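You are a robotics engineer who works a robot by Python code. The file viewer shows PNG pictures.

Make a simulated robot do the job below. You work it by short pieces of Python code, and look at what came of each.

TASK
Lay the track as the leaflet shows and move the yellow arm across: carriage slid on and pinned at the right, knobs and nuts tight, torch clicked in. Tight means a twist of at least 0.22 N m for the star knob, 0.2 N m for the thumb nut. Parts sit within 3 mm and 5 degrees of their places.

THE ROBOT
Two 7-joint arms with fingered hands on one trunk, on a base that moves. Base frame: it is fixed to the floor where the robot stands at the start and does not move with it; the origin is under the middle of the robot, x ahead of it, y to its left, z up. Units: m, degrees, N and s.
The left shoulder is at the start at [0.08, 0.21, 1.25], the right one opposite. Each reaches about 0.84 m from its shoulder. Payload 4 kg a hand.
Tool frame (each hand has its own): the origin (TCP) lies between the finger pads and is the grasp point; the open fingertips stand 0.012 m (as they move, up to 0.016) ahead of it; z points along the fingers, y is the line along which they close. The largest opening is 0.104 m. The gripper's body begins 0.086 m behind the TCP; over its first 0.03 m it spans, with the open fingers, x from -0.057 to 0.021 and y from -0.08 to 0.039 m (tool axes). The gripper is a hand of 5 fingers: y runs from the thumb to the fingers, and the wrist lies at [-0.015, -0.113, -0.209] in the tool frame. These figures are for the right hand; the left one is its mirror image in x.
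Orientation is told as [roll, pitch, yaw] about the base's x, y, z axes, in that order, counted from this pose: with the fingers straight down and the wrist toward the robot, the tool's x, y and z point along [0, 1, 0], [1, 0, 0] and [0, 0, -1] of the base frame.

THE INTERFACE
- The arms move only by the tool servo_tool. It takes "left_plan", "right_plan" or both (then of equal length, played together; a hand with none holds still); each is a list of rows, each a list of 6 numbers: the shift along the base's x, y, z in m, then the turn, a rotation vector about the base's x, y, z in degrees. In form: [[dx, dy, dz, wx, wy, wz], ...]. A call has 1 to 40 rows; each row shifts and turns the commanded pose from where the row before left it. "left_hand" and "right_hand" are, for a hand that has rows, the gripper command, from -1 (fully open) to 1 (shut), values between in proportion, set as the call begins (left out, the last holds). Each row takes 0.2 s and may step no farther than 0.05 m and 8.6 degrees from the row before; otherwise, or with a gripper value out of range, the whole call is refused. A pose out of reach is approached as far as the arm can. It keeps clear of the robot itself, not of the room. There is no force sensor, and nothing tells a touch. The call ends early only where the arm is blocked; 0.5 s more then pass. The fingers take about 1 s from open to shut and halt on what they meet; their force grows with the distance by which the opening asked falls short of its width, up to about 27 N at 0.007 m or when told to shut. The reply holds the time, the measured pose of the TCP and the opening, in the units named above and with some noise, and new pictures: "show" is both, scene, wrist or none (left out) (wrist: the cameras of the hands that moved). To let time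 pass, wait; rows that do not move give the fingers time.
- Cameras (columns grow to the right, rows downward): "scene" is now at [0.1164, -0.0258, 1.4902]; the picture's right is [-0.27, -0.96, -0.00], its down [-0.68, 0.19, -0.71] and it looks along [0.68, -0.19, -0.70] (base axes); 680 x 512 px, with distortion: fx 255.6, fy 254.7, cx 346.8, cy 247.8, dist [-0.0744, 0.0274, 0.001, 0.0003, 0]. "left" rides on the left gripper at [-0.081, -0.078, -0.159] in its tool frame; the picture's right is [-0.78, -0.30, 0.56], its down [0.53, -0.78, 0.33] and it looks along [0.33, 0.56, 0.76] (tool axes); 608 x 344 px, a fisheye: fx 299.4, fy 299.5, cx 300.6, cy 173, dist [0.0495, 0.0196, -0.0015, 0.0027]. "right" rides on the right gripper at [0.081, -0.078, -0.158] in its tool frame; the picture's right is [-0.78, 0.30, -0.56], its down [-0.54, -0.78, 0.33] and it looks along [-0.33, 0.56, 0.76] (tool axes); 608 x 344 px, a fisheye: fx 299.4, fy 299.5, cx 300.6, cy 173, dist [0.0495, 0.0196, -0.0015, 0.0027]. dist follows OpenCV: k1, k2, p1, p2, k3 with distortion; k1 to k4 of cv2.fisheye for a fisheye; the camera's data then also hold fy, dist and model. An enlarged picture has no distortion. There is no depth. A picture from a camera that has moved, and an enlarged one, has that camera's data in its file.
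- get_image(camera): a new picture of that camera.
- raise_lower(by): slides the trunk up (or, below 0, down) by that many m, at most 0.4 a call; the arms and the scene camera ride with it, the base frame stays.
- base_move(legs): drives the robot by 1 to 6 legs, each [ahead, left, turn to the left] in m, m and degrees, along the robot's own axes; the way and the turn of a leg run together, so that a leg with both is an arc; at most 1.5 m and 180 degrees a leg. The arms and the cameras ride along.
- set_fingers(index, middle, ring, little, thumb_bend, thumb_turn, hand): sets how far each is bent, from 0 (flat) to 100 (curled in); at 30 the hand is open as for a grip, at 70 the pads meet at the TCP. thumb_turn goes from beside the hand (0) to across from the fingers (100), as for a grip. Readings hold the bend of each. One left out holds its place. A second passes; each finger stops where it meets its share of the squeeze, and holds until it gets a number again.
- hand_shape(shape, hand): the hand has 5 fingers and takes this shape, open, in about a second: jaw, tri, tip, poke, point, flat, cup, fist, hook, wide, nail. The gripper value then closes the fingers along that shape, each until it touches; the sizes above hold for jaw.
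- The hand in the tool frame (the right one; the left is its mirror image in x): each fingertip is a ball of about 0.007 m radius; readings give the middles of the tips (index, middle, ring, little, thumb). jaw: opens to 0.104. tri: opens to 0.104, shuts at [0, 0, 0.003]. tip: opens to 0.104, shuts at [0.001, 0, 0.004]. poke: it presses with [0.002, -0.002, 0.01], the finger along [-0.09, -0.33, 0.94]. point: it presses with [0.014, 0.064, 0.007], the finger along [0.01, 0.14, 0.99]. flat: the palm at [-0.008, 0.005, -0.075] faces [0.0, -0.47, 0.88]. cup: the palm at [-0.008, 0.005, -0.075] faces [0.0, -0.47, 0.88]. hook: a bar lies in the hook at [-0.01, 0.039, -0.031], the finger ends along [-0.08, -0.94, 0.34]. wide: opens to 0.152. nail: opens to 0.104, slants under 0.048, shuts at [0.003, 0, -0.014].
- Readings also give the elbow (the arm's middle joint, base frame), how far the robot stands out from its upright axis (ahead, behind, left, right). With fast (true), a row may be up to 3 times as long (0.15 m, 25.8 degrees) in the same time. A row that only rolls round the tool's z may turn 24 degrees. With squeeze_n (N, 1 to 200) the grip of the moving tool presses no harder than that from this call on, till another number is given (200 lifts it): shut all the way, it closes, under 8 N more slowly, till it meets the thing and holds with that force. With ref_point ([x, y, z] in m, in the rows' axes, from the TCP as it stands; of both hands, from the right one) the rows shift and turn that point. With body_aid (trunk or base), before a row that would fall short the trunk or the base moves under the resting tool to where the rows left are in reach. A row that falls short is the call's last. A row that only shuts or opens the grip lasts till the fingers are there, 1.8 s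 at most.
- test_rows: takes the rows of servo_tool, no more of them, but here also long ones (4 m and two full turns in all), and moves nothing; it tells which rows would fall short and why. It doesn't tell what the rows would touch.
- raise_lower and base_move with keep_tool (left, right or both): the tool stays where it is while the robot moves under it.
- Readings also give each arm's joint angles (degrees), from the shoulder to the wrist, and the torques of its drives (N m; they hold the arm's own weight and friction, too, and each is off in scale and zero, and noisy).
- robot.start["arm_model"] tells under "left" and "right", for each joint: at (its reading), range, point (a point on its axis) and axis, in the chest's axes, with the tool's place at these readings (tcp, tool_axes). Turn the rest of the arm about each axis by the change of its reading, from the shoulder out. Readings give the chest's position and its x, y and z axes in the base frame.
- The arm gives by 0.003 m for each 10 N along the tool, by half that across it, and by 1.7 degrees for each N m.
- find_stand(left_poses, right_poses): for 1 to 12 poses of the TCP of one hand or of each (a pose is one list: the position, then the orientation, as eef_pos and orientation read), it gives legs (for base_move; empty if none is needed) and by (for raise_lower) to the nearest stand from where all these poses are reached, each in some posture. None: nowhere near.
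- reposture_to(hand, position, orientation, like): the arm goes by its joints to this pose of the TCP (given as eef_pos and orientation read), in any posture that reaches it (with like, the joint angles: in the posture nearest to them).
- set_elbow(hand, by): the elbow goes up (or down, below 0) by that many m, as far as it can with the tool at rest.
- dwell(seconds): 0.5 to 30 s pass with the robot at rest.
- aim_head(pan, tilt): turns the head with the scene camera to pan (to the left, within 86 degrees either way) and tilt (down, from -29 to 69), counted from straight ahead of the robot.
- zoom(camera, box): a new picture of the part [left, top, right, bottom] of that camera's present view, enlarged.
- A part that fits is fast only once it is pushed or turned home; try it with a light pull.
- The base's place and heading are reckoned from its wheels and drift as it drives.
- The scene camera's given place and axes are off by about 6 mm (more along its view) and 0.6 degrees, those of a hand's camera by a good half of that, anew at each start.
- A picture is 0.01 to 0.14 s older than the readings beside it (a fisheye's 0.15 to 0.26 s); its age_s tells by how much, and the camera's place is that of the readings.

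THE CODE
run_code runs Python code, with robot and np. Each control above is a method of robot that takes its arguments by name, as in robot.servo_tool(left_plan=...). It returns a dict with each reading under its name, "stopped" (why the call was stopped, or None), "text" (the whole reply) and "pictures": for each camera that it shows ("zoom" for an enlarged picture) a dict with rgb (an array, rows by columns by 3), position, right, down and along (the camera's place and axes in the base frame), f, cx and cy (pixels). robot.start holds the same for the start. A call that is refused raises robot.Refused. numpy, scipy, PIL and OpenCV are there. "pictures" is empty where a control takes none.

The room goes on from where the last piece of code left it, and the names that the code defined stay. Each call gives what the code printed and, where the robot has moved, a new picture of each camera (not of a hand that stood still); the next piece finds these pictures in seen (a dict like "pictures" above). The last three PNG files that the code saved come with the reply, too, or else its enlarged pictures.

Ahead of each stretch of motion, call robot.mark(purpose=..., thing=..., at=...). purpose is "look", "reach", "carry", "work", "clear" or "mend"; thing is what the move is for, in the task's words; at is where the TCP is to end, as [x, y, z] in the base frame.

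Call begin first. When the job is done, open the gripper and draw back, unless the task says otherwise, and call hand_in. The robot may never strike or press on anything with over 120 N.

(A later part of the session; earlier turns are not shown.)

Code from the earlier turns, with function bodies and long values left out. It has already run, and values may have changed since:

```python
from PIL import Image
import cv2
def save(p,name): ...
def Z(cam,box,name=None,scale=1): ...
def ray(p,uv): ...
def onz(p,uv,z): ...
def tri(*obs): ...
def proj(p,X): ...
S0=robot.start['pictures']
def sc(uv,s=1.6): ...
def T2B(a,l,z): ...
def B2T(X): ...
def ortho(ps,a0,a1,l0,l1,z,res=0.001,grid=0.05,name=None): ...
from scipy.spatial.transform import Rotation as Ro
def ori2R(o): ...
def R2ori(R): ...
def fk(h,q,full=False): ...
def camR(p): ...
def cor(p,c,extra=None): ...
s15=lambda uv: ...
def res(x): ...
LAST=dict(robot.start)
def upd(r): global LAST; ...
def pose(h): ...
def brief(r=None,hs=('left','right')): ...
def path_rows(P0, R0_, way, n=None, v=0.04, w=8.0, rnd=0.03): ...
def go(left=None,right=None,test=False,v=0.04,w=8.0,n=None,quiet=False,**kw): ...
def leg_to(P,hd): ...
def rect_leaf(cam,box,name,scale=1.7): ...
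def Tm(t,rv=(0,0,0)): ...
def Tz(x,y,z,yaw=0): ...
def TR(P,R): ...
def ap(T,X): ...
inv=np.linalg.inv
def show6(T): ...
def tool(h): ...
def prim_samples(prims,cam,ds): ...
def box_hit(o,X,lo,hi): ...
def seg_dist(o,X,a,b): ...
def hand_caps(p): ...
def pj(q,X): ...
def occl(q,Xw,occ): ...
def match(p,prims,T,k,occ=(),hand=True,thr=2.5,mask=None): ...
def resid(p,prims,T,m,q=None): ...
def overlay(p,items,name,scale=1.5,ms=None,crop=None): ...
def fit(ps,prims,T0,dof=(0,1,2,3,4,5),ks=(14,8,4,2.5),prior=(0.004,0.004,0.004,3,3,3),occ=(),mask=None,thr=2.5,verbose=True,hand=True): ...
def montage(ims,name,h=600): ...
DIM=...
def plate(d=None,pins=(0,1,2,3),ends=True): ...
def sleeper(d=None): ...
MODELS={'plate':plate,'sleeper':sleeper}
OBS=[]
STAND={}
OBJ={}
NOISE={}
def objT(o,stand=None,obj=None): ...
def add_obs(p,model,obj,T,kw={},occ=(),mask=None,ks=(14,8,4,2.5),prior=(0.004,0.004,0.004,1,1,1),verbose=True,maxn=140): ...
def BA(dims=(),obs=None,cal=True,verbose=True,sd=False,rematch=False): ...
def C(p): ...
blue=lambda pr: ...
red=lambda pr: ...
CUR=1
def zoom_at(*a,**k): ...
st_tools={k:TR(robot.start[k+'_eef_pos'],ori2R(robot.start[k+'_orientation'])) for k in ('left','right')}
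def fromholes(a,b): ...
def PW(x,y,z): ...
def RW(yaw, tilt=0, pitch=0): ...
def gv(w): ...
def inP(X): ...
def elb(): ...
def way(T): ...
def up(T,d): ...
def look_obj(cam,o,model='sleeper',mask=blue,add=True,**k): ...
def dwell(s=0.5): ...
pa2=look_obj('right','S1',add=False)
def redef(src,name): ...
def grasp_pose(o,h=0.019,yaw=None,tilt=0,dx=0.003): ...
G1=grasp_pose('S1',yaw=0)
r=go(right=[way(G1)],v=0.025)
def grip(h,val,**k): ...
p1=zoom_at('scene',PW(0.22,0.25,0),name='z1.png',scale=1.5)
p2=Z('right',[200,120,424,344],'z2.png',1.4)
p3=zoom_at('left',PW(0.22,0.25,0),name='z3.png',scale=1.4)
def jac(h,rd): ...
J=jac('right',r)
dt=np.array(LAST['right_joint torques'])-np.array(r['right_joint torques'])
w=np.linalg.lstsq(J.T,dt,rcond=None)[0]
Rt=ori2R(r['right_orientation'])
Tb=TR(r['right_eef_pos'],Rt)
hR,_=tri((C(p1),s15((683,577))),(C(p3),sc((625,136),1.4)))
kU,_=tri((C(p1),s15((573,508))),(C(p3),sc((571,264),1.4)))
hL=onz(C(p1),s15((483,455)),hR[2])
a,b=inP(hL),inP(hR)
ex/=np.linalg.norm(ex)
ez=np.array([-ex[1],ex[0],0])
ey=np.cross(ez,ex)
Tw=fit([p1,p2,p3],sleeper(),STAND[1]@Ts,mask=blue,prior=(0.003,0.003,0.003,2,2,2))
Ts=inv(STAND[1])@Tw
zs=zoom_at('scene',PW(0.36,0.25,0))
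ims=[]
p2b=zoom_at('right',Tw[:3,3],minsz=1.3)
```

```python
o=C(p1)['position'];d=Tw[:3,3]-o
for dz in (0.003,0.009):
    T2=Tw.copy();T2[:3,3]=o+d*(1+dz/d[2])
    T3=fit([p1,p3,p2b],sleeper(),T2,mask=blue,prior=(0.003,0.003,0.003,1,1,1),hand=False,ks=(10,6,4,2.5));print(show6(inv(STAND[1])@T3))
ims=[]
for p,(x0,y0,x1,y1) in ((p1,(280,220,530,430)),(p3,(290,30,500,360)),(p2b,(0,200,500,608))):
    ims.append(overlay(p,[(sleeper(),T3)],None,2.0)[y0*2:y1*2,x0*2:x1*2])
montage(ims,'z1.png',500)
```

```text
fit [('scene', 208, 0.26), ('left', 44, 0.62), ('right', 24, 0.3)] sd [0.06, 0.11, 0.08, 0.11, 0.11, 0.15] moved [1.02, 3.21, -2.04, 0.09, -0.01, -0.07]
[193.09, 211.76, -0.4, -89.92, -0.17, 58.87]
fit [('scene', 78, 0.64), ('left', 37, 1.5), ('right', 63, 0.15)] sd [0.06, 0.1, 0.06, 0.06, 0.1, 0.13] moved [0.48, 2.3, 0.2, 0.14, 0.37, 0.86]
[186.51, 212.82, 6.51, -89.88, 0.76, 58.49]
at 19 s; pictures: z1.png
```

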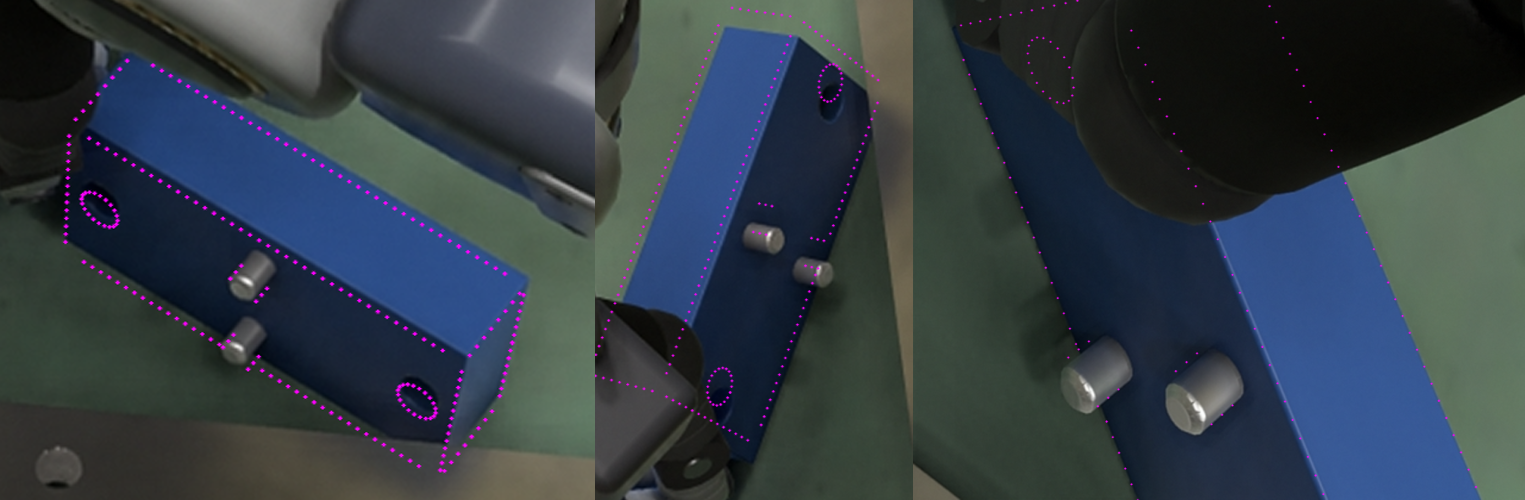

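```python
qa=zoom_at('left',PW(0,0.22,0),minsz=1.4);add_obs(qa,'plate','plate',STAND[1])
qb=zoom_at('left',PW(0,-0.05,0),minsz=1.2);add_obs(qb,'plate','plate',STAND[1])
qc=zoom_at('scene',PW(0,0.24,0),minsz=1.2);add_obs(qc,'plate','plate',STAND[1])
qd=look_obj('right','S2');qe=look_obj('scene','S3');qf=look_obj('left','S2')
montage([overlay(p,[(sleeper(),STAND[1]@OBJ[o]) for o in OBJ]+[(plate(),STAND[1])],None) for p in (qa,qd,qf)],'z1.png',500)
```

```text
fit [('left', 281, 0.31)] sd [0.07, 0.19, 0.21, 0.08, 0.09, 0.02] moved [1.16, 4.82, -2.88, 0.31, -0.2, 0.21]
fit [('left', 258, 0.26)] sd [0.09, 0.41, 0.37, 0.05, 0.09, 0.02] moved [1.29, 4.08, -3.04, 0.06, -0.08, 0.19]
fit [('scene', 311, 0.16)] sd [0.14, 0.03, 0.4, 0.08, 0.09, 0.03] moved [0.37, 0.22, -0.56, 0.13, 0.07, 0.05]
fit [('right', 186, 0.16)] sd [0.08, 0.04, 0.08, 0.12, 0.04, 0.02] moved [-0.47, 0.66, -1.39, -0.14, 0.12, -0.04]
fit [('scene', 236, 0.06)] sd [0.79, 0.23, 0.69, 0.16, 0.1, 0.06] moved [0.32, 0.46, 0.23, 0.01, -0.01, 0.02]
fit [('left', 41, 0.04)] sd [0.83, 0.86, 1.8, 0.45, 0.24, 0.23] moved [0.9, -3.54, 0.94, -0.03, -0.02, 0.12]
at 19 s; pictures: z1.png
```

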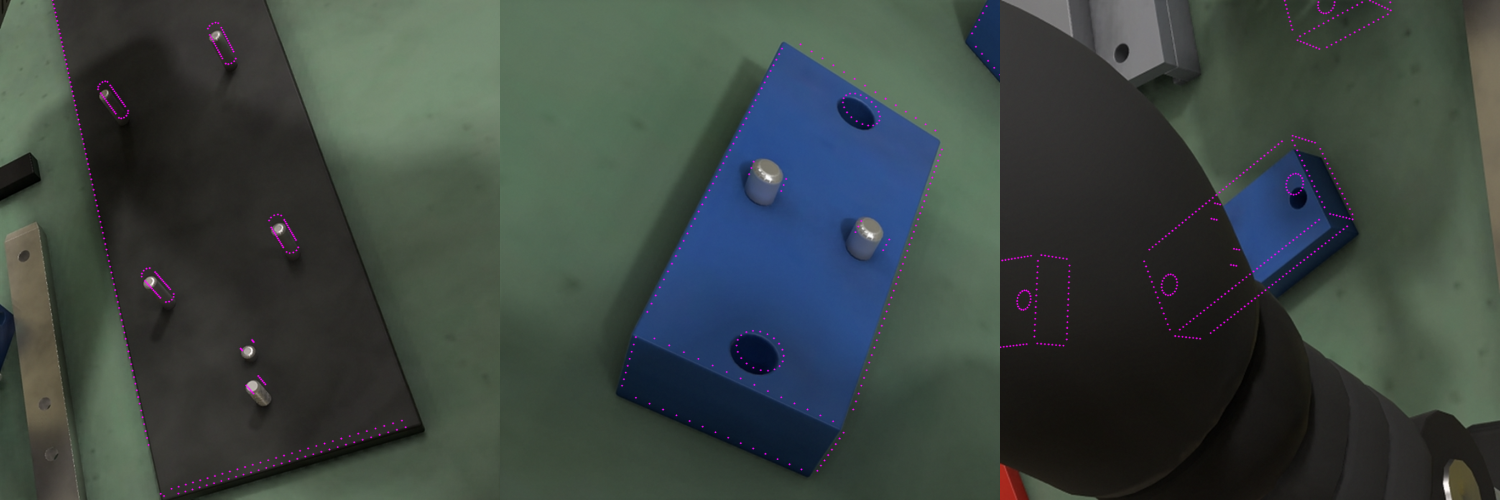

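```python
LOOSE={9.9:60}
_=BA(dims=('pw','pl','pt','px','pr','ph','dy','sy','sl','sw','sh','hr'))
for k,v in NOISE.items(): print(k,(v*np.r_[[1000]*3,[57.3]*3]).round(2))
print(show6(STAND[1]))
for o in OBJ: print(o,show6(OBJ[o]))
T3=fit([p1,p3,p2b],sleeper(),T2,mask=blue,prior=(0.003,0.003,0.003,1,1,1),hand=False,ks=(10,6,4,2.5));print(show6(inv(STAND[1])@T3))
print('tips in old sleeper frame',ap(inv(STAND[1]@OBJ['S1'])@Tb,r['right_fingertips']))
ims=[]
for p,(x0,y0,x1,y1) in ((p1,(280,220,530,430)),(p3,(290,30,500,360)),(p2b,(0,200,500,608))):
    ims.append(overlay(p,[(sleeper(),T3)],None,2.0)[y0*2:y1*2,x0*2:x1*2])
montage(ims,'z1.png',500)
```

```text
BA median px 0.18 worst (0.39, 43)
  scene [-4.81 -2.61 -1.14 -0.61  0.08 -0.5 ] sd [0.86 0.8  1.2  0.05 0.06 0.08]
  left [-0.66  1.12  5.95 -0.06 -0.07 -0.08] sd [0.98 0.64 1.09 0.07 0.07 0.08]
  right [ 0.53 -3.13 -1.72  0.37 -0.03  0.06] sd [0.83 0.72 1.12 0.07 0.07 0.08]
  dims {'pw': (69.52, np.float64(0.04)), 'pl': (344.64, np.float64(0.1)), 'pt': (10.97, np.float64(0.13)), 'px': (37.91, np.float64(0.03)), 'pr': (3.88, np.float64(0.03)), 'ph': (32.53, np.float64(0.14)), 'dy': (276.73, np.float64(0.23)), 'sy': (304.92, np.float64(0.12)), 'sl': (45.83, np.float64(0.04)), 'sw': (19.83, np.float64(0.02)), 'sh': (21.43, np.float64(0.05)), 'hr': (4.4, np.float64(0.02))}
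  noise max [2.36 2.09 0.84 0.14 0.13 0.09]
(0, 'left') [ 0.07  0.11  0.05 -0.09 -0.01 -0.03]
(0, 'right') [ 0.05  0.05 -0.16 -0.05  0.    0.01]
(0, 'scene') [-0.03  0.02  0.01  0.   -0.01  0.02]
(1, 'scene') [ 0.04 -0.18  0.07  0.05  0.01  0.  ]
(9.9, 'left') [ 2.36  2.09  0.84  0.06 -0.13 -0.01]
(9.9, 'right') [-1.79  0.99 -0.67  0.14  0.    0.09]
(9.9, 'scene') [-0.25  0.47  0.14 -0.    0.03 -0.01]
(14.0, 'right') [-0.45  0.06  0.31  0.02 -0.05 -0.02]
(14.0, 'scene') [-0.01  0.13 -0.12 -0.03 -0.   -0.02]
(19.0, 'left') [-0.08 -0.1  -0.01  0.09  0.01  0.02]
(19.0, 'right') [ 0.41 -0.16 -0.16  0.06  0.04  0.02]
(19.0, 'scene') [-0.04  0.02  0.04 -0.04  0.01 -0.01]
[700.85, -521.32, 860.78, 0.02, 0.01, -18.99]
S1 [213.09, 271.52, -10.9, -0.05, -0.0, 100.52]
S2 [265.97, 397.75, -10.82, 0.05, -0.05, 22.58]
S3 [426.56, 401.29, -10.77, -0.02, -0.07, -3.96]
S4 [414.24, 611.11, -10.79, -0.01, -0.02, 10.42]
fit [('scene', 204, 0.54), ('left', 165, 0.23), ('right', 64, 0.18)] sd [0.04, 0.08, 0.06, 0.05, 0.08, 0.12] moved [2.61, 1.42, -0.6, -0.05, -0.1, -0.0]
[187.15, 212.42, 7.82, -90.05, -0.08, 58.95]
tips in old sleeper frame [[ 0.0104 -0.0367  0.0256]
 [-0.0072 -0.0369  0.0255]
 [-0.0225 -0.0375  0.0292]
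 [-0.0381 -0.0384  0.0411]
 [ 0.0033  0.0499  0.0291]]
at 19 s; pictures: z1.png
```

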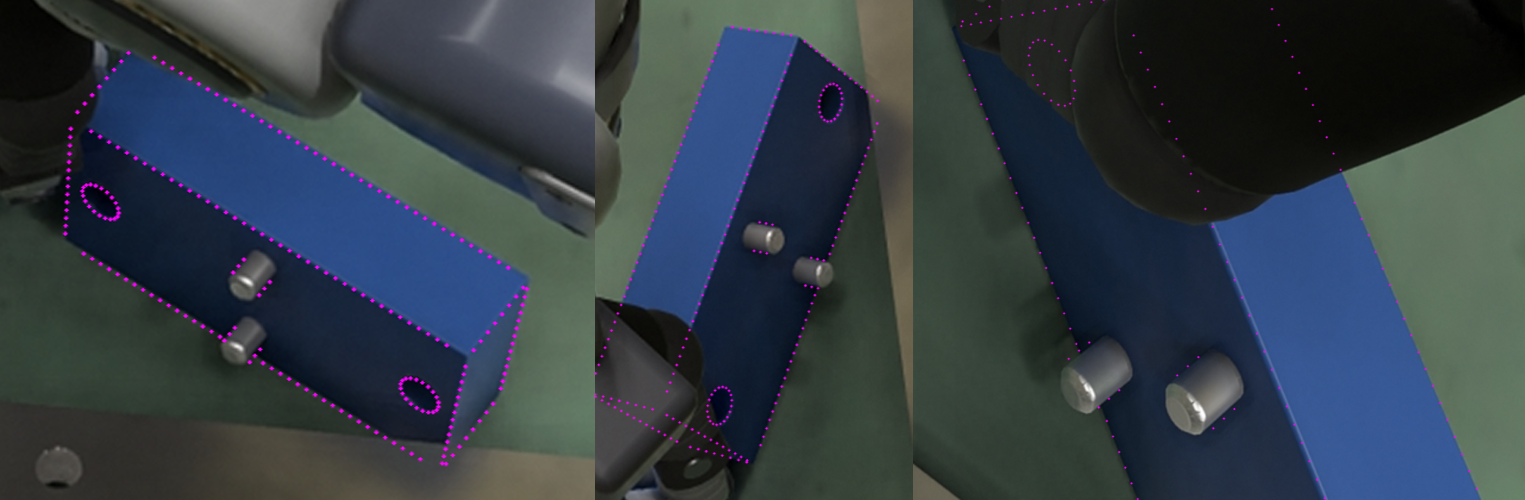

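```python
OBS[:]=[o for o in OBS if not (o['p']['t']==9.9 and o['p']['cam']!='scene')]
TBZ=-0.0108
Ts=inv(STAND[1])@T3;ez=Ts[:3,2].copy();ez[2]=0;ex=np.array([0.516,0.857,0]);c=Ts[:3,3].copy();c[2]=TBZ
ball=c+ez*(0.0214+0.007+0.005)+0.015*ex+[0,0,0.035]
Rr=RW(-31.05)
Tpush=TR(PW(*ball),Rr)@Tm((0.001,0.048,-0.003))
robot.mark(purpose='mend',thing='blue sleeper',at=list(Tpush[:3,3]))
P,R=pose('right')
r=go(right=[(P+STAND[1][:3,:3]@(0.004*ex)+[0,0,0.02],None),(P+STAND[1][:3,:3]@(0.004*ex)+[0,0,0.05],None)],v=0.02)
r=go(right=[way(up(Tpush,0.025))],right_hand=gv(0.080),n=6);dwell();print(LAST['right_fingertips'])
def see(T,model='sleeper',cams=('right','scene'),mask=blue,prior=(0.004,0.004,0.002,2,2,4),ks=(20,12,6,2.5),name='z1.png',kw={},occ=(),extra=(),h=520,dof=(0,1,2,3,4,5),hand=True,minsz=None):
    pr=MODELS[model](**kw);P=prim_samples(pr,np.array([1,1,1.]),0)[0]
    ps=[zoom_at(c,ap(T,P[::7]),minsz=minsz) for c in cams]
    Tn=fit(ps,pr,T,mask=mask,prior=prior,ks=ks,occ=occ,dof=dof,hand=hand)
    if name: montage([overlay(p,[(pr,Tn)]+list(extra),None) for p in ps],name,h)
    return Tn,ps
T4,ps=see(T3);print(show6(inv(STAND[1])@T4))
```

```text
t 20.3 stopped None base [0.4607, -0.1906, -14.6] chest z 1.2476
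  right [0.9911, -0.3283, 0.9206] [0.2, -0.2, -8.6] w 0.0 q [15.6, 55.1, -75.1, 84.5, 22.9, -77.2, 56.3] elb [0.6823, -0.5535, 1.0743]
t 22.1 stopped None base [0.4607, -0.1906, -14.6] chest z 1.2473
  right [0.9687, -0.3833, 0.9114] [0.1, 0.3, -49.9] w 0.0807 q [9.8, 51.8, -69.1, 80.9, 10.8, -101.2, 87.9] elb [0.6867, -0.5268, 1.0575]
[[0.0057, 0.0469, 0.0032], [-0.0108, 0.0481, 0.0046], [-0.0268, 0.0477, 0.0001], [-0.0434, 0.0493, -0.0148], [0.0007, -0.0482, 0.0034]]
fit [('right', 91, 0.43), ('scene', 169, 0.77)] sd [0.06, 0.14, 0.07, 0.09, 0.09, 0.12] moved [0.49, 1.78, -2.66, 1.39, 0.55, -1.58]
[189.69, 211.48, 6.04, -88.65, -1.66, 58.39]
at 23 s; pictures: scene, right, z1.png
```

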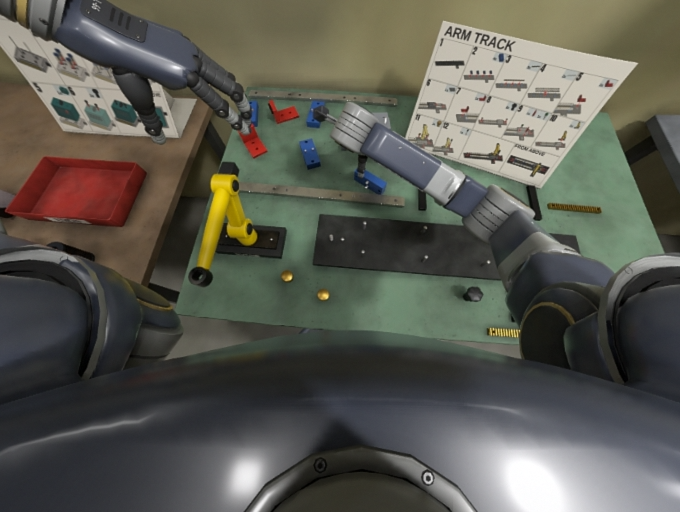

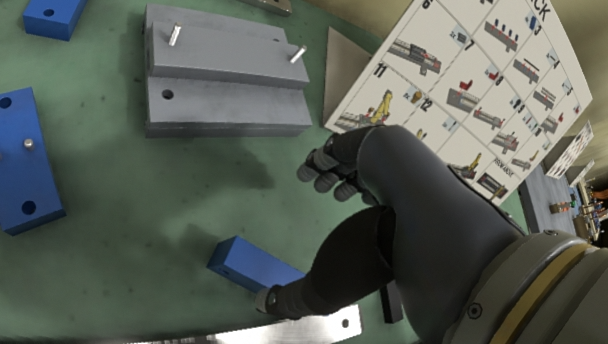

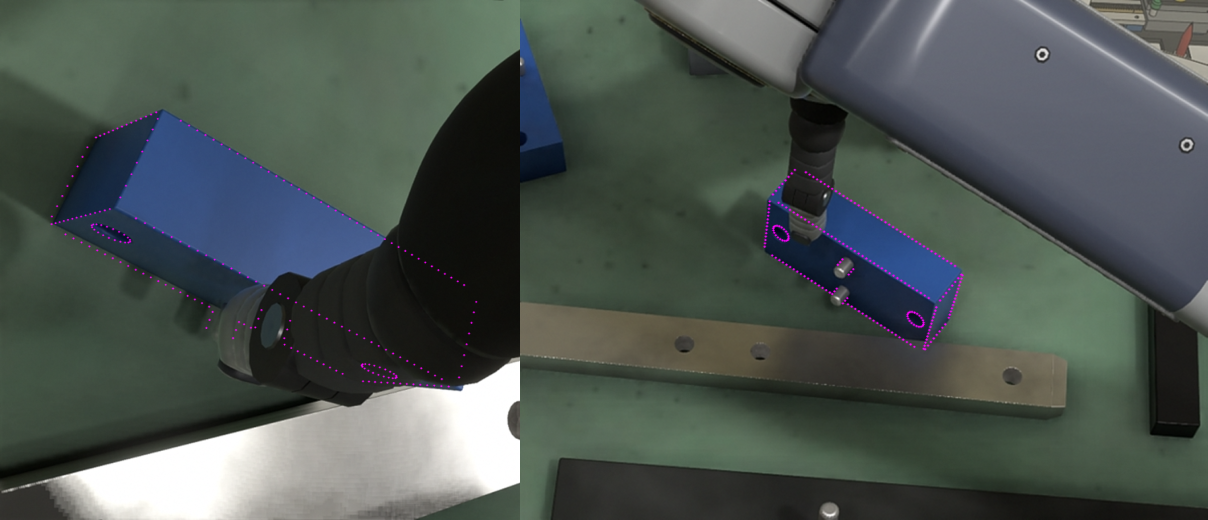

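```python
_=look_obj('right','S2');_=look_obj('right','S3');qc=zoom_at('scene',PW(0,0.24,0),minsz=1.2);add_obs(qc,'plate','plate',STAND[1])
_=BA()
T4=fit(ps,sleeper(),T3,mask=blue,prior=(0.003,0.003,0.002,1,1,2));print(show6(inv(STAND[1])@T4))
def wrench(h,rd,ref):
    J=jac(h,rd);dt=np.array(ref[h+'_joint torques'])-np.array(rd[h+'_joint torques'])
    w=np.linalg.lstsq(J.T,dt,rcond=None)[0];return STAND[CUR][:3,:3].T@w[:3],STAND[CUR][:3,:3].T@w[3:]
def err(h,T): 
    e=inv(STAND[CUR])@tool(h);g=inv(STAND[CUR])@T
    return np.r_[(e[:3,3]-g[:3,3])*1000,np.degrees(Ro.from_matrix(e[:3,:3]@g[:3,:3].T).as_rotvec())].round(2)
ref=LAST
r=go(right=[way(Tpush)],v=0.008,quiet=True);print('err',err('right',Tpush),wrench('right',r,ref),r['right_fingertips'][4])
```

```text
fit [('right', 135, 0.31)] sd [0.08, 0.09, 0.14, 0.21, 0.1, 0.04] moved [1.95, -1.84, -0.77, -0.8, 0.12, -0.05]
fit [('right', 186, 0.1)] sd [0.12, 0.05, 0.11, 0.06, 0.09, 0.04] moved [2.36, -0.67, -0.41, -0.06, 0.04, 0.07]
fit [('scene', 306, 0.13)] sd [0.14, 0.03, 0.4, 0.08, 0.08, 0.03] moved [0.37, 0.05, -0.11, 0.08, 0.02, -0.01]
BA median px 0.18 worst (0.54, 38)
  scene [-3.74 -2.78 -0.31 -0.63  0.1  -0.49] sd [0.76 0.73 1.16 0.05 0.06 0.07]
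  left [ 0.13  0.6   6.99 -0.04 -0.08 -0.06] sd [0.94 0.6  1.04 0.06 0.07 0.07]
  right [ 1.66 -2.1  -0.84  0.32 -0.1   0.06] sd [0.73 0.6  1.04 0.06 0.06 0.07]
  noise max [0.48 0.52 0.56 0.1  0.06 0.04]
fit [('right', 98, 0.33), ('scene', 172, 0.31)] sd [0.04, 0.1, 0.05, 0.08, 0.07, 0.09] moved [-1.5, -0.34, -1.43, 0.4, 0.83, -0.27]
[187.2, 211.96, 8.85, -89.65, -0.36, 58.14]
err [-0.08 -0.36  1.46  0.01 -0.15 -0.26] (array([3.699 , 3.4067, 0.7539]), array([-0.7719,  0.7718, -0.401 ])) [0.0007, -0.0482, 0.0034]
at 24 s; pictures: scene, right, 126_zoom.png, 128_zoom.png, 130_zoom.png
```

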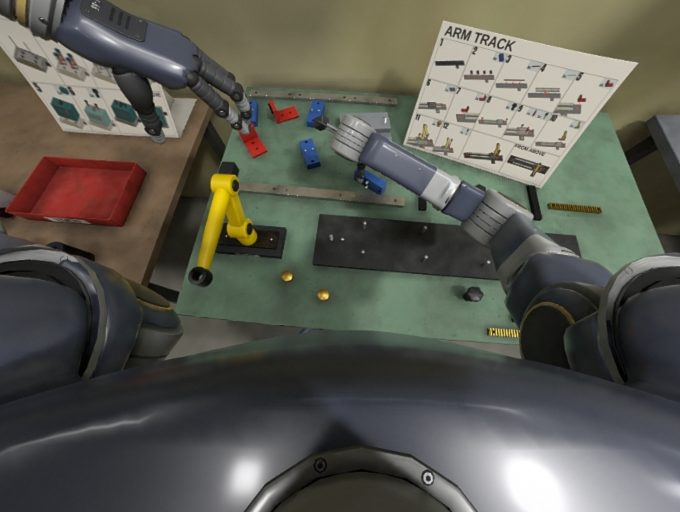

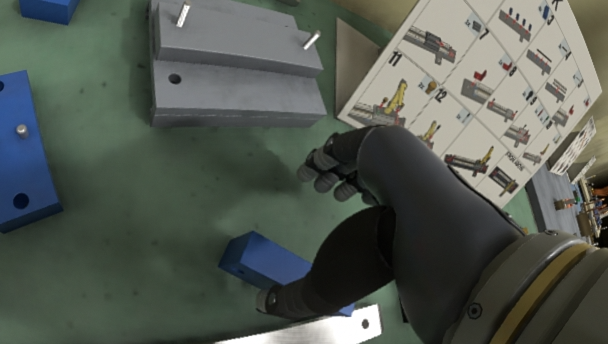

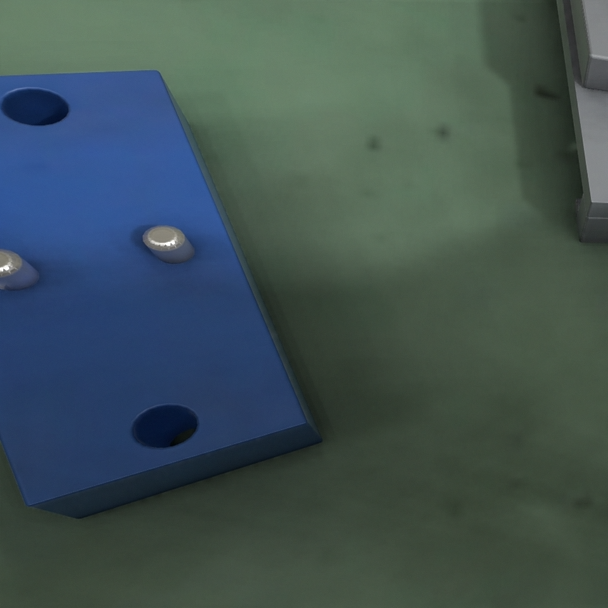

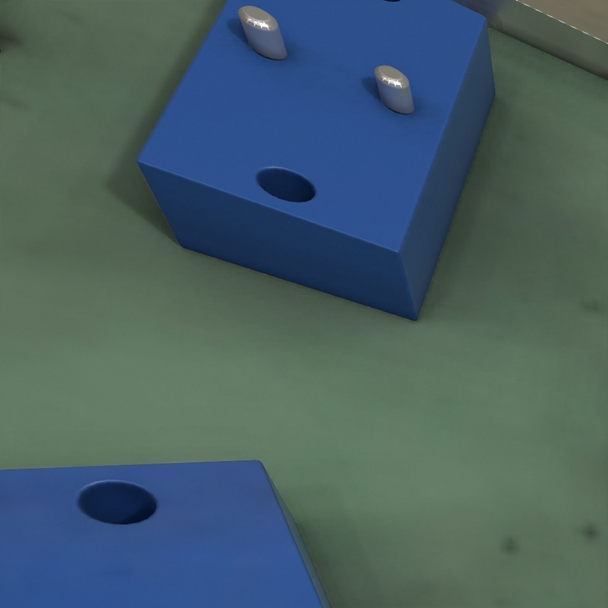

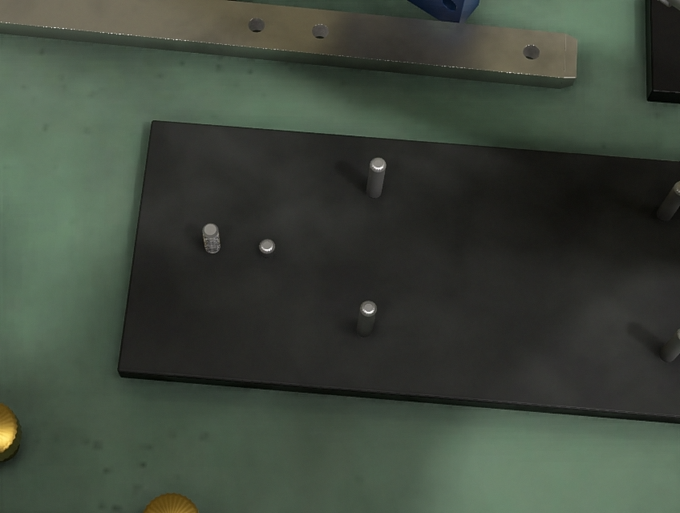

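```python
def blank(): Image.new('RGB',(8,8)).save('z0.png')
u=STAND[1][:3,:3]@(-ez);P,R=pose('right')
wp=[];s0,h0=-0.0284,0.0365
for a in (0,10,20,30,40):
    ar=np.radians(a);s=s0*np.cos(ar)+h0*np.sin(ar);hh=-s0*np.sin(ar)+h0*np.cos(ar)
    wp.append((P+u*(0.005+s-s0)+[0,0,(hh-h0)*0.8],None))
r=go(right=wp,v=0.005);dwell()
Tg=STAND[1]@Tz(*(c-ez*0.02),58.5)
T5,ps=see(Tg,prior=(0.006,0.006,0.001,0.5,0.5,5));print(show6(inv(STAND[1])@T5))
```

```text
t 25.9 stopped None base [0.4607, -0.1906, -14.6] chest z 1.247
  right [0.9915, -0.4081, 0.8967] [0.1, 0.0, -50.3] w 0.0799 q [11.3, 52.6, -69.2, 75.2, 11.1, -95.0, 86.0] elb [0.687, -0.5299, 1.0612]
fit [('right', 14, 0.69), ('scene', 36, 1.19)] sd [0.21, 0.18, 0.23, 0.38, 0.37, 0.19] moved [-0.44, 0.02, -0.85, -0.31, 0.07, -0.47]
[204.04, 201.75, -11.65, -0.31, 0.07, 58.03]
at 26 s; pictures: scene, right, z1.png
```

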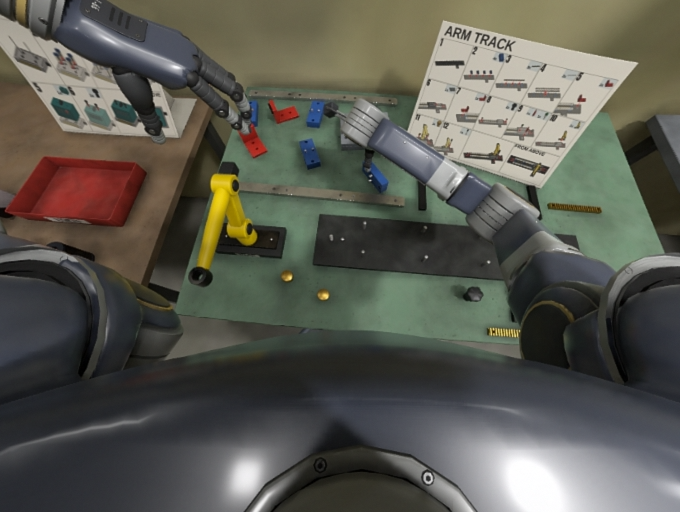

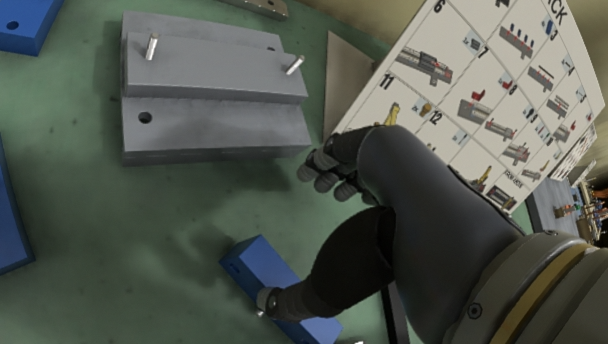

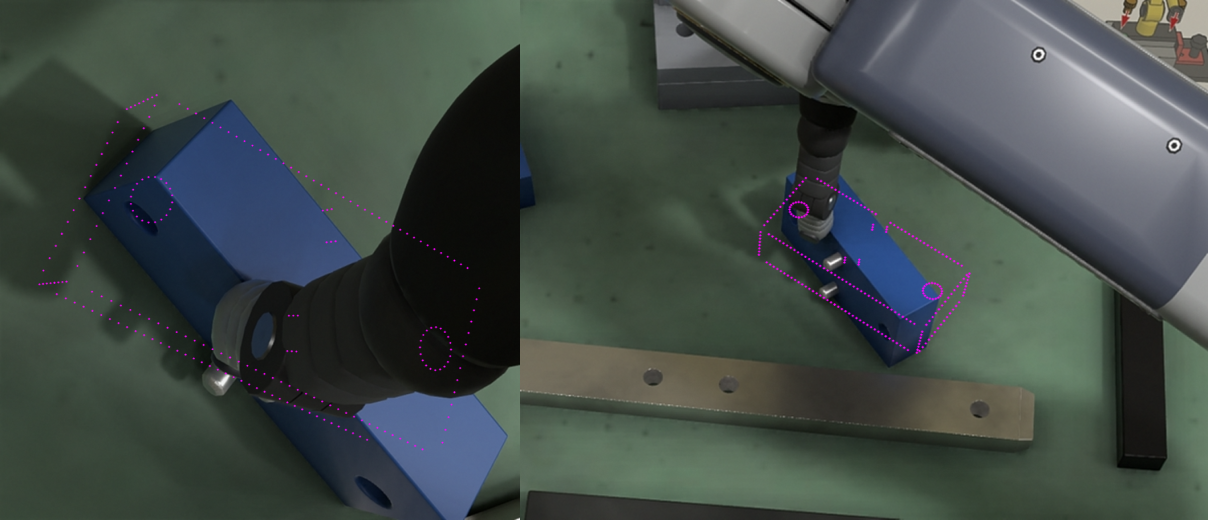

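```python
def side_pose(a,b):
    ex=(a-b);ex[2]=0;ex/=np.linalg.norm(ex);ez=np.array([-ex[1],ex[0],0]);ey=np.cross(ez,ex)
    T=TR((a+b)/2-ez*0.0214,np.stack([ex,ey,ez],1));T[2,3]=TBZ+0.0198;return T
k=608/520
zc_=PW(0,0,TBZ+0.0198)[2]
a=inP(onz(C(ps[0]),(143*k,217*k),zc_));b=inP(onz(C(ps[0]),(372*k,492*k),zc_));print(a,b,np.linalg.norm(a-b))
T5,ps=see(STAND[1]@side_pose(a,b),prior=(0.003,0.003,0.003,1,2,1),cams=('right','scene','left'),ks=(10,6,3),h=450);Ts=inv(STAND[1])@T5;print(show6(Ts))
```

```text
[0.2209 0.2358 0.009 ] [0.1607 0.1912 0.009 ] 0.0748729400800917
fit [('right', 81, 0.56), ('scene', 158, 0.59), ('left', 130, 1.45)] sd [0.07, 0.14, 0.07, 0.07, 0.09, 0.13] moved [0.88, 1.78, -0.5, 0.11, -1.23, -2.65]
[204.53, 196.4, 7.22, -89.95, -2.65, 37.77]
at 26 s; pictures: z1.png
```

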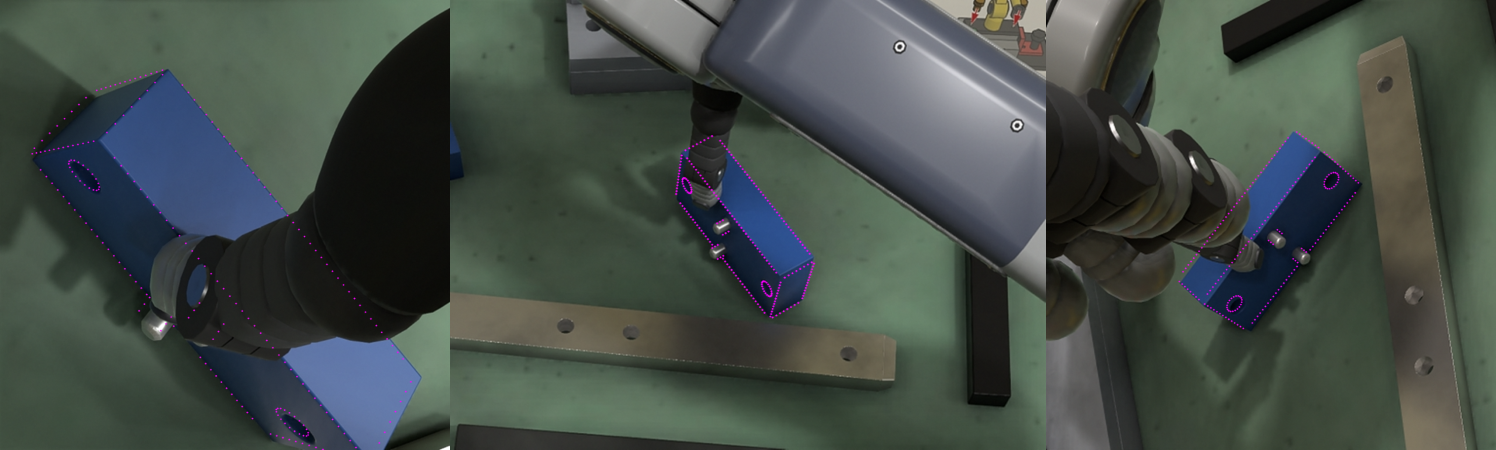

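```python
T0=Tz(0.2045,0.1964,TBZ+0.0198,37.5)@Tm((0,0,0),(-np.pi/2,0,0))
for sub in ([ps[0]],[ps[1]],[ps[2]],ps[1:]):
    T6=fit(sub,sleeper(),STAND[1]@T0,mask=blue,dof=(0,2,4),ks=(10,6,3));print(show6(inv(STAND[1])@T6))
Ts=inv(STAND[1])@T6;ez=Ts[:3,2].copy();c=Ts[:3,3].copy();c[2]=TBZ
yw=np.degrees(np.arctan2(-ez[1],-ez[0]));print(yw)
ball=c+ez*0.005+[0,0,0.0397+0.007]
Tpr=TR(PW(*ball),RW(yw+5))@Tm((-0.0007,0.0482,-0.0034))
P,R=pose('right')
wy=[(P+[0,0,0.012],None),way(up(Tpr,0.008))]
go(right=wy,test=True);blank()
```

```text
fit [('right', 91, 0.54)] sd [0.05, 0.06, 0.1] moved [-1.17, 0.0, 0.67, -0.0, 0.84, -0.0]
[203.16, 196.22, 9.0, -90.0, 0.0, 36.66]
fit [('scene', 167, 0.18)] sd [0.07, 0.04, 0.08] moved [-0.72, 0.0, 0.77, -0.0, 0.4, -0.0]
[203.46, 196.57, 9.0, -90.0, -0.0, 37.1]
fit [('left', 153, 0.27)] sd [0.05, 0.04, 0.08] moved [-0.33, 0.0, 3.09, -0.0, 0.38, -0.0]
[202.36, 198.65, 9.0, -90.0, 0.0, 37.12]
fit [('scene', 151, 0.79), ('left', 101, 0.69)] sd [0.06, 0.05, 0.08] moved [0.19, 0.0, 1.77, 0.0, -1.54, 0.0]
[203.58, 197.92, 9.0, -90.0, 0.0, 39.04]
-50.957458277221576
4 rows: every row is in reach
right fingertips at the last pose, as now bent (base frame): [[1.001, -0.482, 0.904], [0.986, -0.49, 0.904], [0.972, -0.497, 0.908], [0.958, -0.505, 0.923], [0.956, -0.4, 0.906]]
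at 26 s; pictures: scene, z0.png
```

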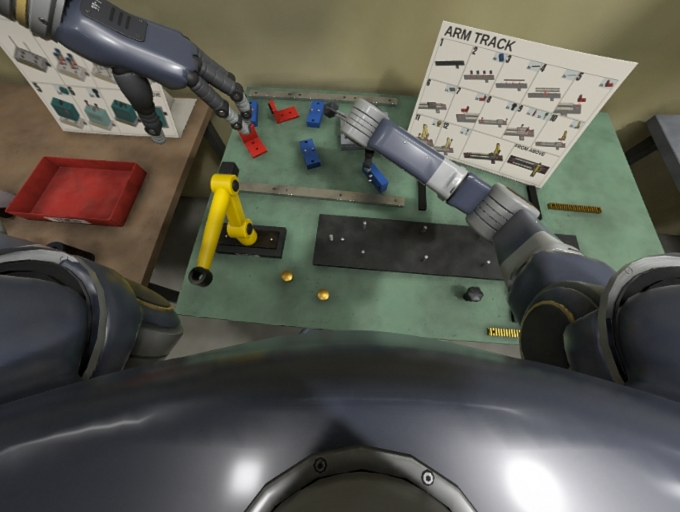

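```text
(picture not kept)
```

```python
print(qa['position'],qa['t'],qa['tools']['left'][:3,3])
for i in range(3):
    q=zoom_at('left',PW(0,0.22,0),minsz=1.4);print(q['t'],q['position'],q['along'],LAST['left_eef_pos'],LAST['left_orientation'],LAST['left_joint angles'],LAST['chest position'])
    _=fit([q],plate(),STAND[1],prior=(0.004,0.004,0.004,.05,.05,.05))
    q2=zoom_at('scene',PW(0,0.22,0),minsz=1.4);_=fit([q2],plate(),STAND[1],prior=(0.004,0.004,0.004,.05,.05,.05));print(q2['position'],q2['along'])
    if i<2: dwell()
_=fit([qa],plate(),STAND[1],prior=(0.004,0.004,0.004,.05,.05,.05))
blank()
```

```text
[0.783  0.0035 1.3578] 19.0 [ 0.8579 -0.0833  1.201 ]
26.4 [0.7832 0.0035 1.3577] [ 0.2879 -0.5812 -0.7611] [0.8581, -0.0833, 1.2009] [0.0, -0.1, -94.9] [62.7, 84.5, -46.1, 105.1, 118.6, -101.8, -26.6] [0.4621, -0.1899, 1.247]
fit [('left', 284, 0.3)] sd [0.07, 0.12, 0.21, 0.04, 0.04, 0.02] moved [-0.09, 1.13, -0.71, 0.06, -0.05, 0.06]
fit [('scene', 372, 0.11)] sd [0.09, 0.04, 0.23, 0.04, 0.04, 0.02] moved [0.19, 0.23, 0.14, 0.02, 0.01, -0.02]
[ 0.5482 -0.2111  1.457 ] [ 0.3493 -0.092  -0.9325]
26.9 [0.7831 0.0035 1.3577] [ 0.2879 -0.5812 -0.7611] [0.858, -0.0833, 1.2009] [0.0, -0.1, -94.9] [62.8, 84.5, -46.1, 105.1, 118.6, -101.8, -26.6] [0.462, -0.1899, 1.2471]
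fit [('left', 285, 0.3)] sd [0.07, 0.12, 0.21, 0.04, 0.04, 0.02] moved [-0.24, 1.18, -0.62, 0.05, -0.05, 0.05]
fit [('scene', 371, 0.11)] sd [0.09, 0.04, 0.23, 0.04, 0.04, 0.02] moved [0.2, 0.26, 0.15, 0.02, 0.02, -0.02]
[ 0.5482 -0.2111  1.457 ] [ 0.3493 -0.092  -0.9325]
27.4 [0.7831 0.0035 1.3577] [ 0.2879 -0.5812 -0.7611] [0.858, -0.0833, 1.2009] [0.0, -0.1, -94.9] [62.7, 84.5, -46.1, 105.1, 118.6, -101.8, -26.6] [0.462, -0.19, 1.247]
fit [('left', 285, 0.29)] sd [0.07, 0.12, 0.21, 0.04, 0.04, 0.02] moved [-0.2, 1.15, -0.66, 0.05, -0.05, 0.06]
fit [('scene', 376, 0.12)] sd [0.09, 0.04, 0.23, 0.04, 0.04, 0.02] moved [0.25, 0.17, 0.15, 0.02, 0.02, -0.01]
[ 0.5482 -0.2112  1.457 ] [ 0.3493 -0.092  -0.9325]
fit [('left', 279, 0.29)] sd [0.06, 0.12, 0.2, 0.04, 0.04, 0.02] moved [-0.09, 0.28, 0.1, 0.05, -0.06, 0.01]
at 27 s; pictures: scene, right, z0.png
```

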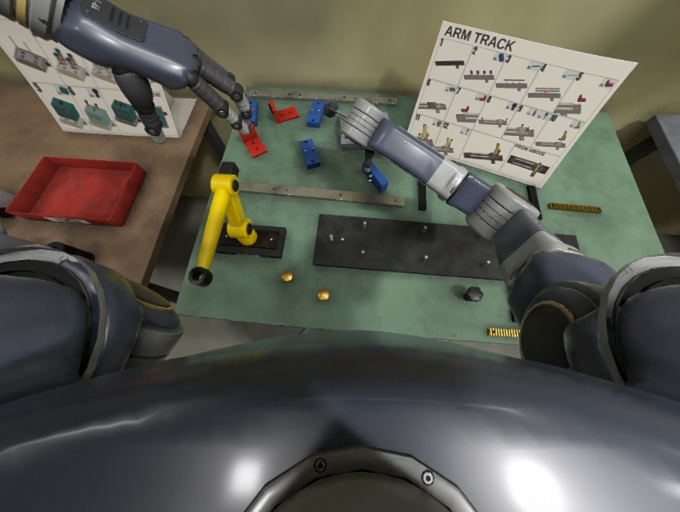

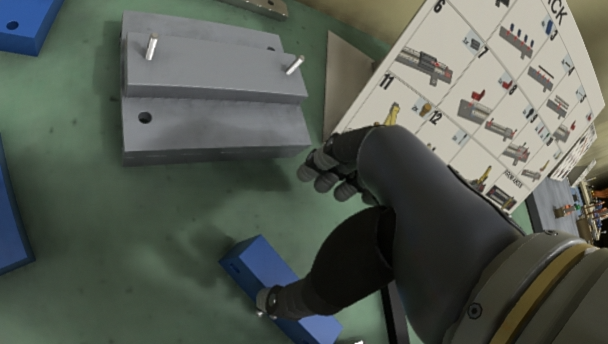

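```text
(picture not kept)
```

```python
MOUNT={h:st_tools[h][:3,:3].T@camR(S0[h]) for h in ('left','right')}
def cor(p,c,extra=None):
    q=dict(p);R=camR(p)
    Rr=p['tools'][p['cam']][:3,:3]@MOUNT[p['cam']] if (p.get('cam') in MOUNT and 'tools' in p and 'model' not in p) else R
    q['position']=np.array(p['position'])+Rr@c[:3];R=Ro.from_rotvec(Rr@c[3:]).as_matrix()@R
    q['right'],q['down'],q['along']=R.T
    return q
lib2=open('lib2.py').read().replace("[[0.0003]*3,[np.radians(0.06)]*3]/LOOSE","[[0.00015]*3,[np.radians(0.03)]*3]/LOOSE");open('lib2.py','w').write(lib2);redef(lib2,'BA')
add_obs(q,'plate','plate',STAND[1],verbose=False);add_obs(q2,'plate','plate',STAND[1],verbose=False)
_=BA(dims=('pw','pl','pt','px','pr','ph','dy','sy','sl','sw','sh','hr'))
for k,v in NOISE.items(): print(k,(v*np.r_[[1000]*3,[57.3]*3]).round(2))
print(show6(STAND[1]))
for o in OBJ: print(o,show6(OBJ[o]))
for sub in ([ps[0]],[ps[1]],[ps[2]],ps):
    T6=fit(sub,sleeper(),STAND[1]@T0,mask=blue,ks=(10,6,3),dof=(0,2,4) if len(sub)==1 else range(6));print(show6(inv(STAND[1])@T6))
```

```text
BA median px 0.19 worst (0.61, 38)
  scene [-3.54 -1.83  0.47 -0.59  0.1  -0.45] sd [0.61 0.59 0.94 0.04 0.04 0.05]
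  left [ 0.15  0.56  7.36 -0.01 -0.08 -0.01] sd [0.76 0.49 0.83 0.04 0.05 0.05]
  right [ 1.5  -1.7   0.06  0.32 -0.12  0.14] sd [0.61 0.45 0.83 0.04 0.04 0.05]
  dims {'pw': (69.55, np.float64(0.04)), 'pl': (344.82, np.float64(0.09)), 'pt': (11.13, np.float64(0.12)), 'px': (37.98, np.float64(0.03)), 'pr': (3.9, np.float64(0.02)), 'ph': (32.47, np.float64(0.14)), 'dy': (276.58, np.float64(0.2)), 'sy': (305.03, np.float64(0.1)), 'sl': (45.89, np.float64(0.04)), 'sw': (19.86, np.float64(0.02)), 'sh': (21.51, np.float64(0.06)), 'hr': (4.43, np.float64(0.02))}
  noise max [0.36 0.68 0.29 0.08 0.05 0.04]
(0, 'left') [ 0.18  0.15 -0.13 -0.08  0.04 -0.02]
(0, 'right') [ 0.02 -0.03 -0.05 -0.01  0.02  0.02]
(0, 'scene') [-0.06  0.    0.01  0.   -0.03  0.01]
(1, 'scene') [-0.03 -0.21  0.07  0.07 -0.01 -0.01]
(9.9, 'left') [ 2.36  2.09  0.84  0.06 -0.13 -0.01]
(9.9, 'right') [-1.79  0.99 -0.67  0.14  0.    0.09]
(9.9, 'scene') [-0.36  0.68  0.14  0.03  0.05 -0.01]
(14.0, 'right') [-0.28 -0.06  0.29  0.01 -0.03 -0.01]
(14.0, 'scene') [ 0.02  0.06 -0.06 -0.01  0.01  0.  ]
(19.0, 'left') [-0.1  -0.08  0.09  0.05 -0.02  0.02]
(19.0, 'right') [ 0.36 -0.28  0.05  0.04  0.05  0.03]
(19.0, 'scene') [ 0.02  0.04 -0.02 -0.02  0.01  0.  ]
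(22.6, 'right') [-0.09  0.37 -0.29 -0.04 -0.04 -0.04]
(22.6, 'scene') [ 0.03  0.04 -0.01 -0.02  0.01 -0.  ]
(27.4, 'left') [-0.08 -0.07  0.05  0.03 -0.02  0.  ]
(27.4, 'scene') [ 0.02  0.05  0.01 -0.02  0.01 -0.  ]
[700.34, -522.93, 858.93, -0.0, -0.0, -19.08]
S1 [213.15, 271.57, -10.82, -0.02, -0.0, 100.48]
S2 [266.26, 398.01, -10.84, 0.05, -0.05, 22.56]
S3 [427.11, 401.6, -10.79, 0.03, -0.04, -3.92]
S4 [414.67, 611.49, -10.8, -0.01, -0.02, 10.43]
fit [('right', 91, 0.61)] sd [0.05, 0.06, 0.1] moved [-1.16, 0.0, 0.67, 0.0, 0.92, -0.0]
[203.17, 196.23, 9.0, -90.0, 0.0, 36.58]
fit [('scene', 168, 0.19)] sd [0.07, 0.04, 0.08] moved [-0.58, 0.0, 0.69, 0.0, 0.41, -0.0]
[203.62, 196.59, 9.0, -90.0, 0.0, 37.09]
fit [('left', 153, 0.23)] sd [0.05, 0.04, 0.08] moved [-0.27, 0.0, 2.12, 0.0, 0.39, -0.0]
[202.99, 197.91, 9.0, -90.0, 0.0, 37.11]
fit [('right', 83, 0.57), ('scene', 166, 0.4), ('left', 137, 1.16)] sd [0.06, 0.12, 0.06, 0.07, 0.09, 0.13] moved [0.01, 1.36, 0.04, 0.05, -0.15, -1.94]
[204.48, 196.43, 7.64, -89.96, -1.94, 37.65]
at 27 s; pictures: none, as the robot has not moved
```

```python
o=OBS[38];print(o['obj'],{k:v for k,v in o['p'].items() if k not in('rgb','sm','tools','tips')})
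def resplot(p,pr,T,m):
    im=cv2.resize(p['rgb'],None,fx=1.2,fy=1.2);r=resid(p,pr,T,m)
    for u,n,e in zip(m[1]*1.2,m[2],r): cv2.line(im,tuple(int(x) for x in u),tuple(int(x) for x in u+n*e*15),(255,255,0),1,cv2.LINE_AA)
    return im
ims=[]
for o in (OBS[38],OBS[-2]):
    pr=MODELS[o['model']]();T=fit([o['p']],pr,objT(o),ks=(3,2.5),mask=blue if o['model']=='sleeper' else None);ims.append(resplot(o['p'],pr,T,o['m']))
T6=fit([ps[0]],sleeper(),STAND[1]@T0,mask=blue,ks=(10,6,3));ims.append(resplot(ps[0],sleeper(),T6,match(ps[0],sleeper(),T6,3,mask=blue)));print(show6(inv(STAND[1])@T6))
montage(ims,'z1.png',600)
```

```text
S2 {'position': array([0.783 , 0.0035, 1.3578]), 'right': array([-0.7483,  0.3593, -0.5576]), 'down': array([ 0.5976,  0.7301, -0.3315]), 'along': array([ 0.288 , -0.5812, -0.761 ]), 'f': 1665.7, 'cx': 385.3, 'cy': -172.8, 'age_s': 0.181, 'cam': 'left', 't': 19.0, 'stand': 1}
fit [('left', 122, 0.09)] sd [0.35, 0.42, 0.78, 0.18, 0.2, 0.13] moved [0.23, 0.82, -0.3, 0.12, -0.03, 0.2]
fit [('left', 282, 0.24)] sd [0.07, 0.17, 0.22, 0.08, 0.08, 0.02] moved [0.1, 0.45, -0.13, 0.18, -0.2, 0.07]
fit [('right', 91, 0.37)] sd [0.07, 0.35, 0.16, 0.1, 0.12, 0.13] moved [-1.29, 1.15, 0.14, 0.22, 0.74, 0.15]
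[203.39, 195.73, 7.85, -89.78, 0.15, 36.76]
at 27 s; pictures: z1.png
```

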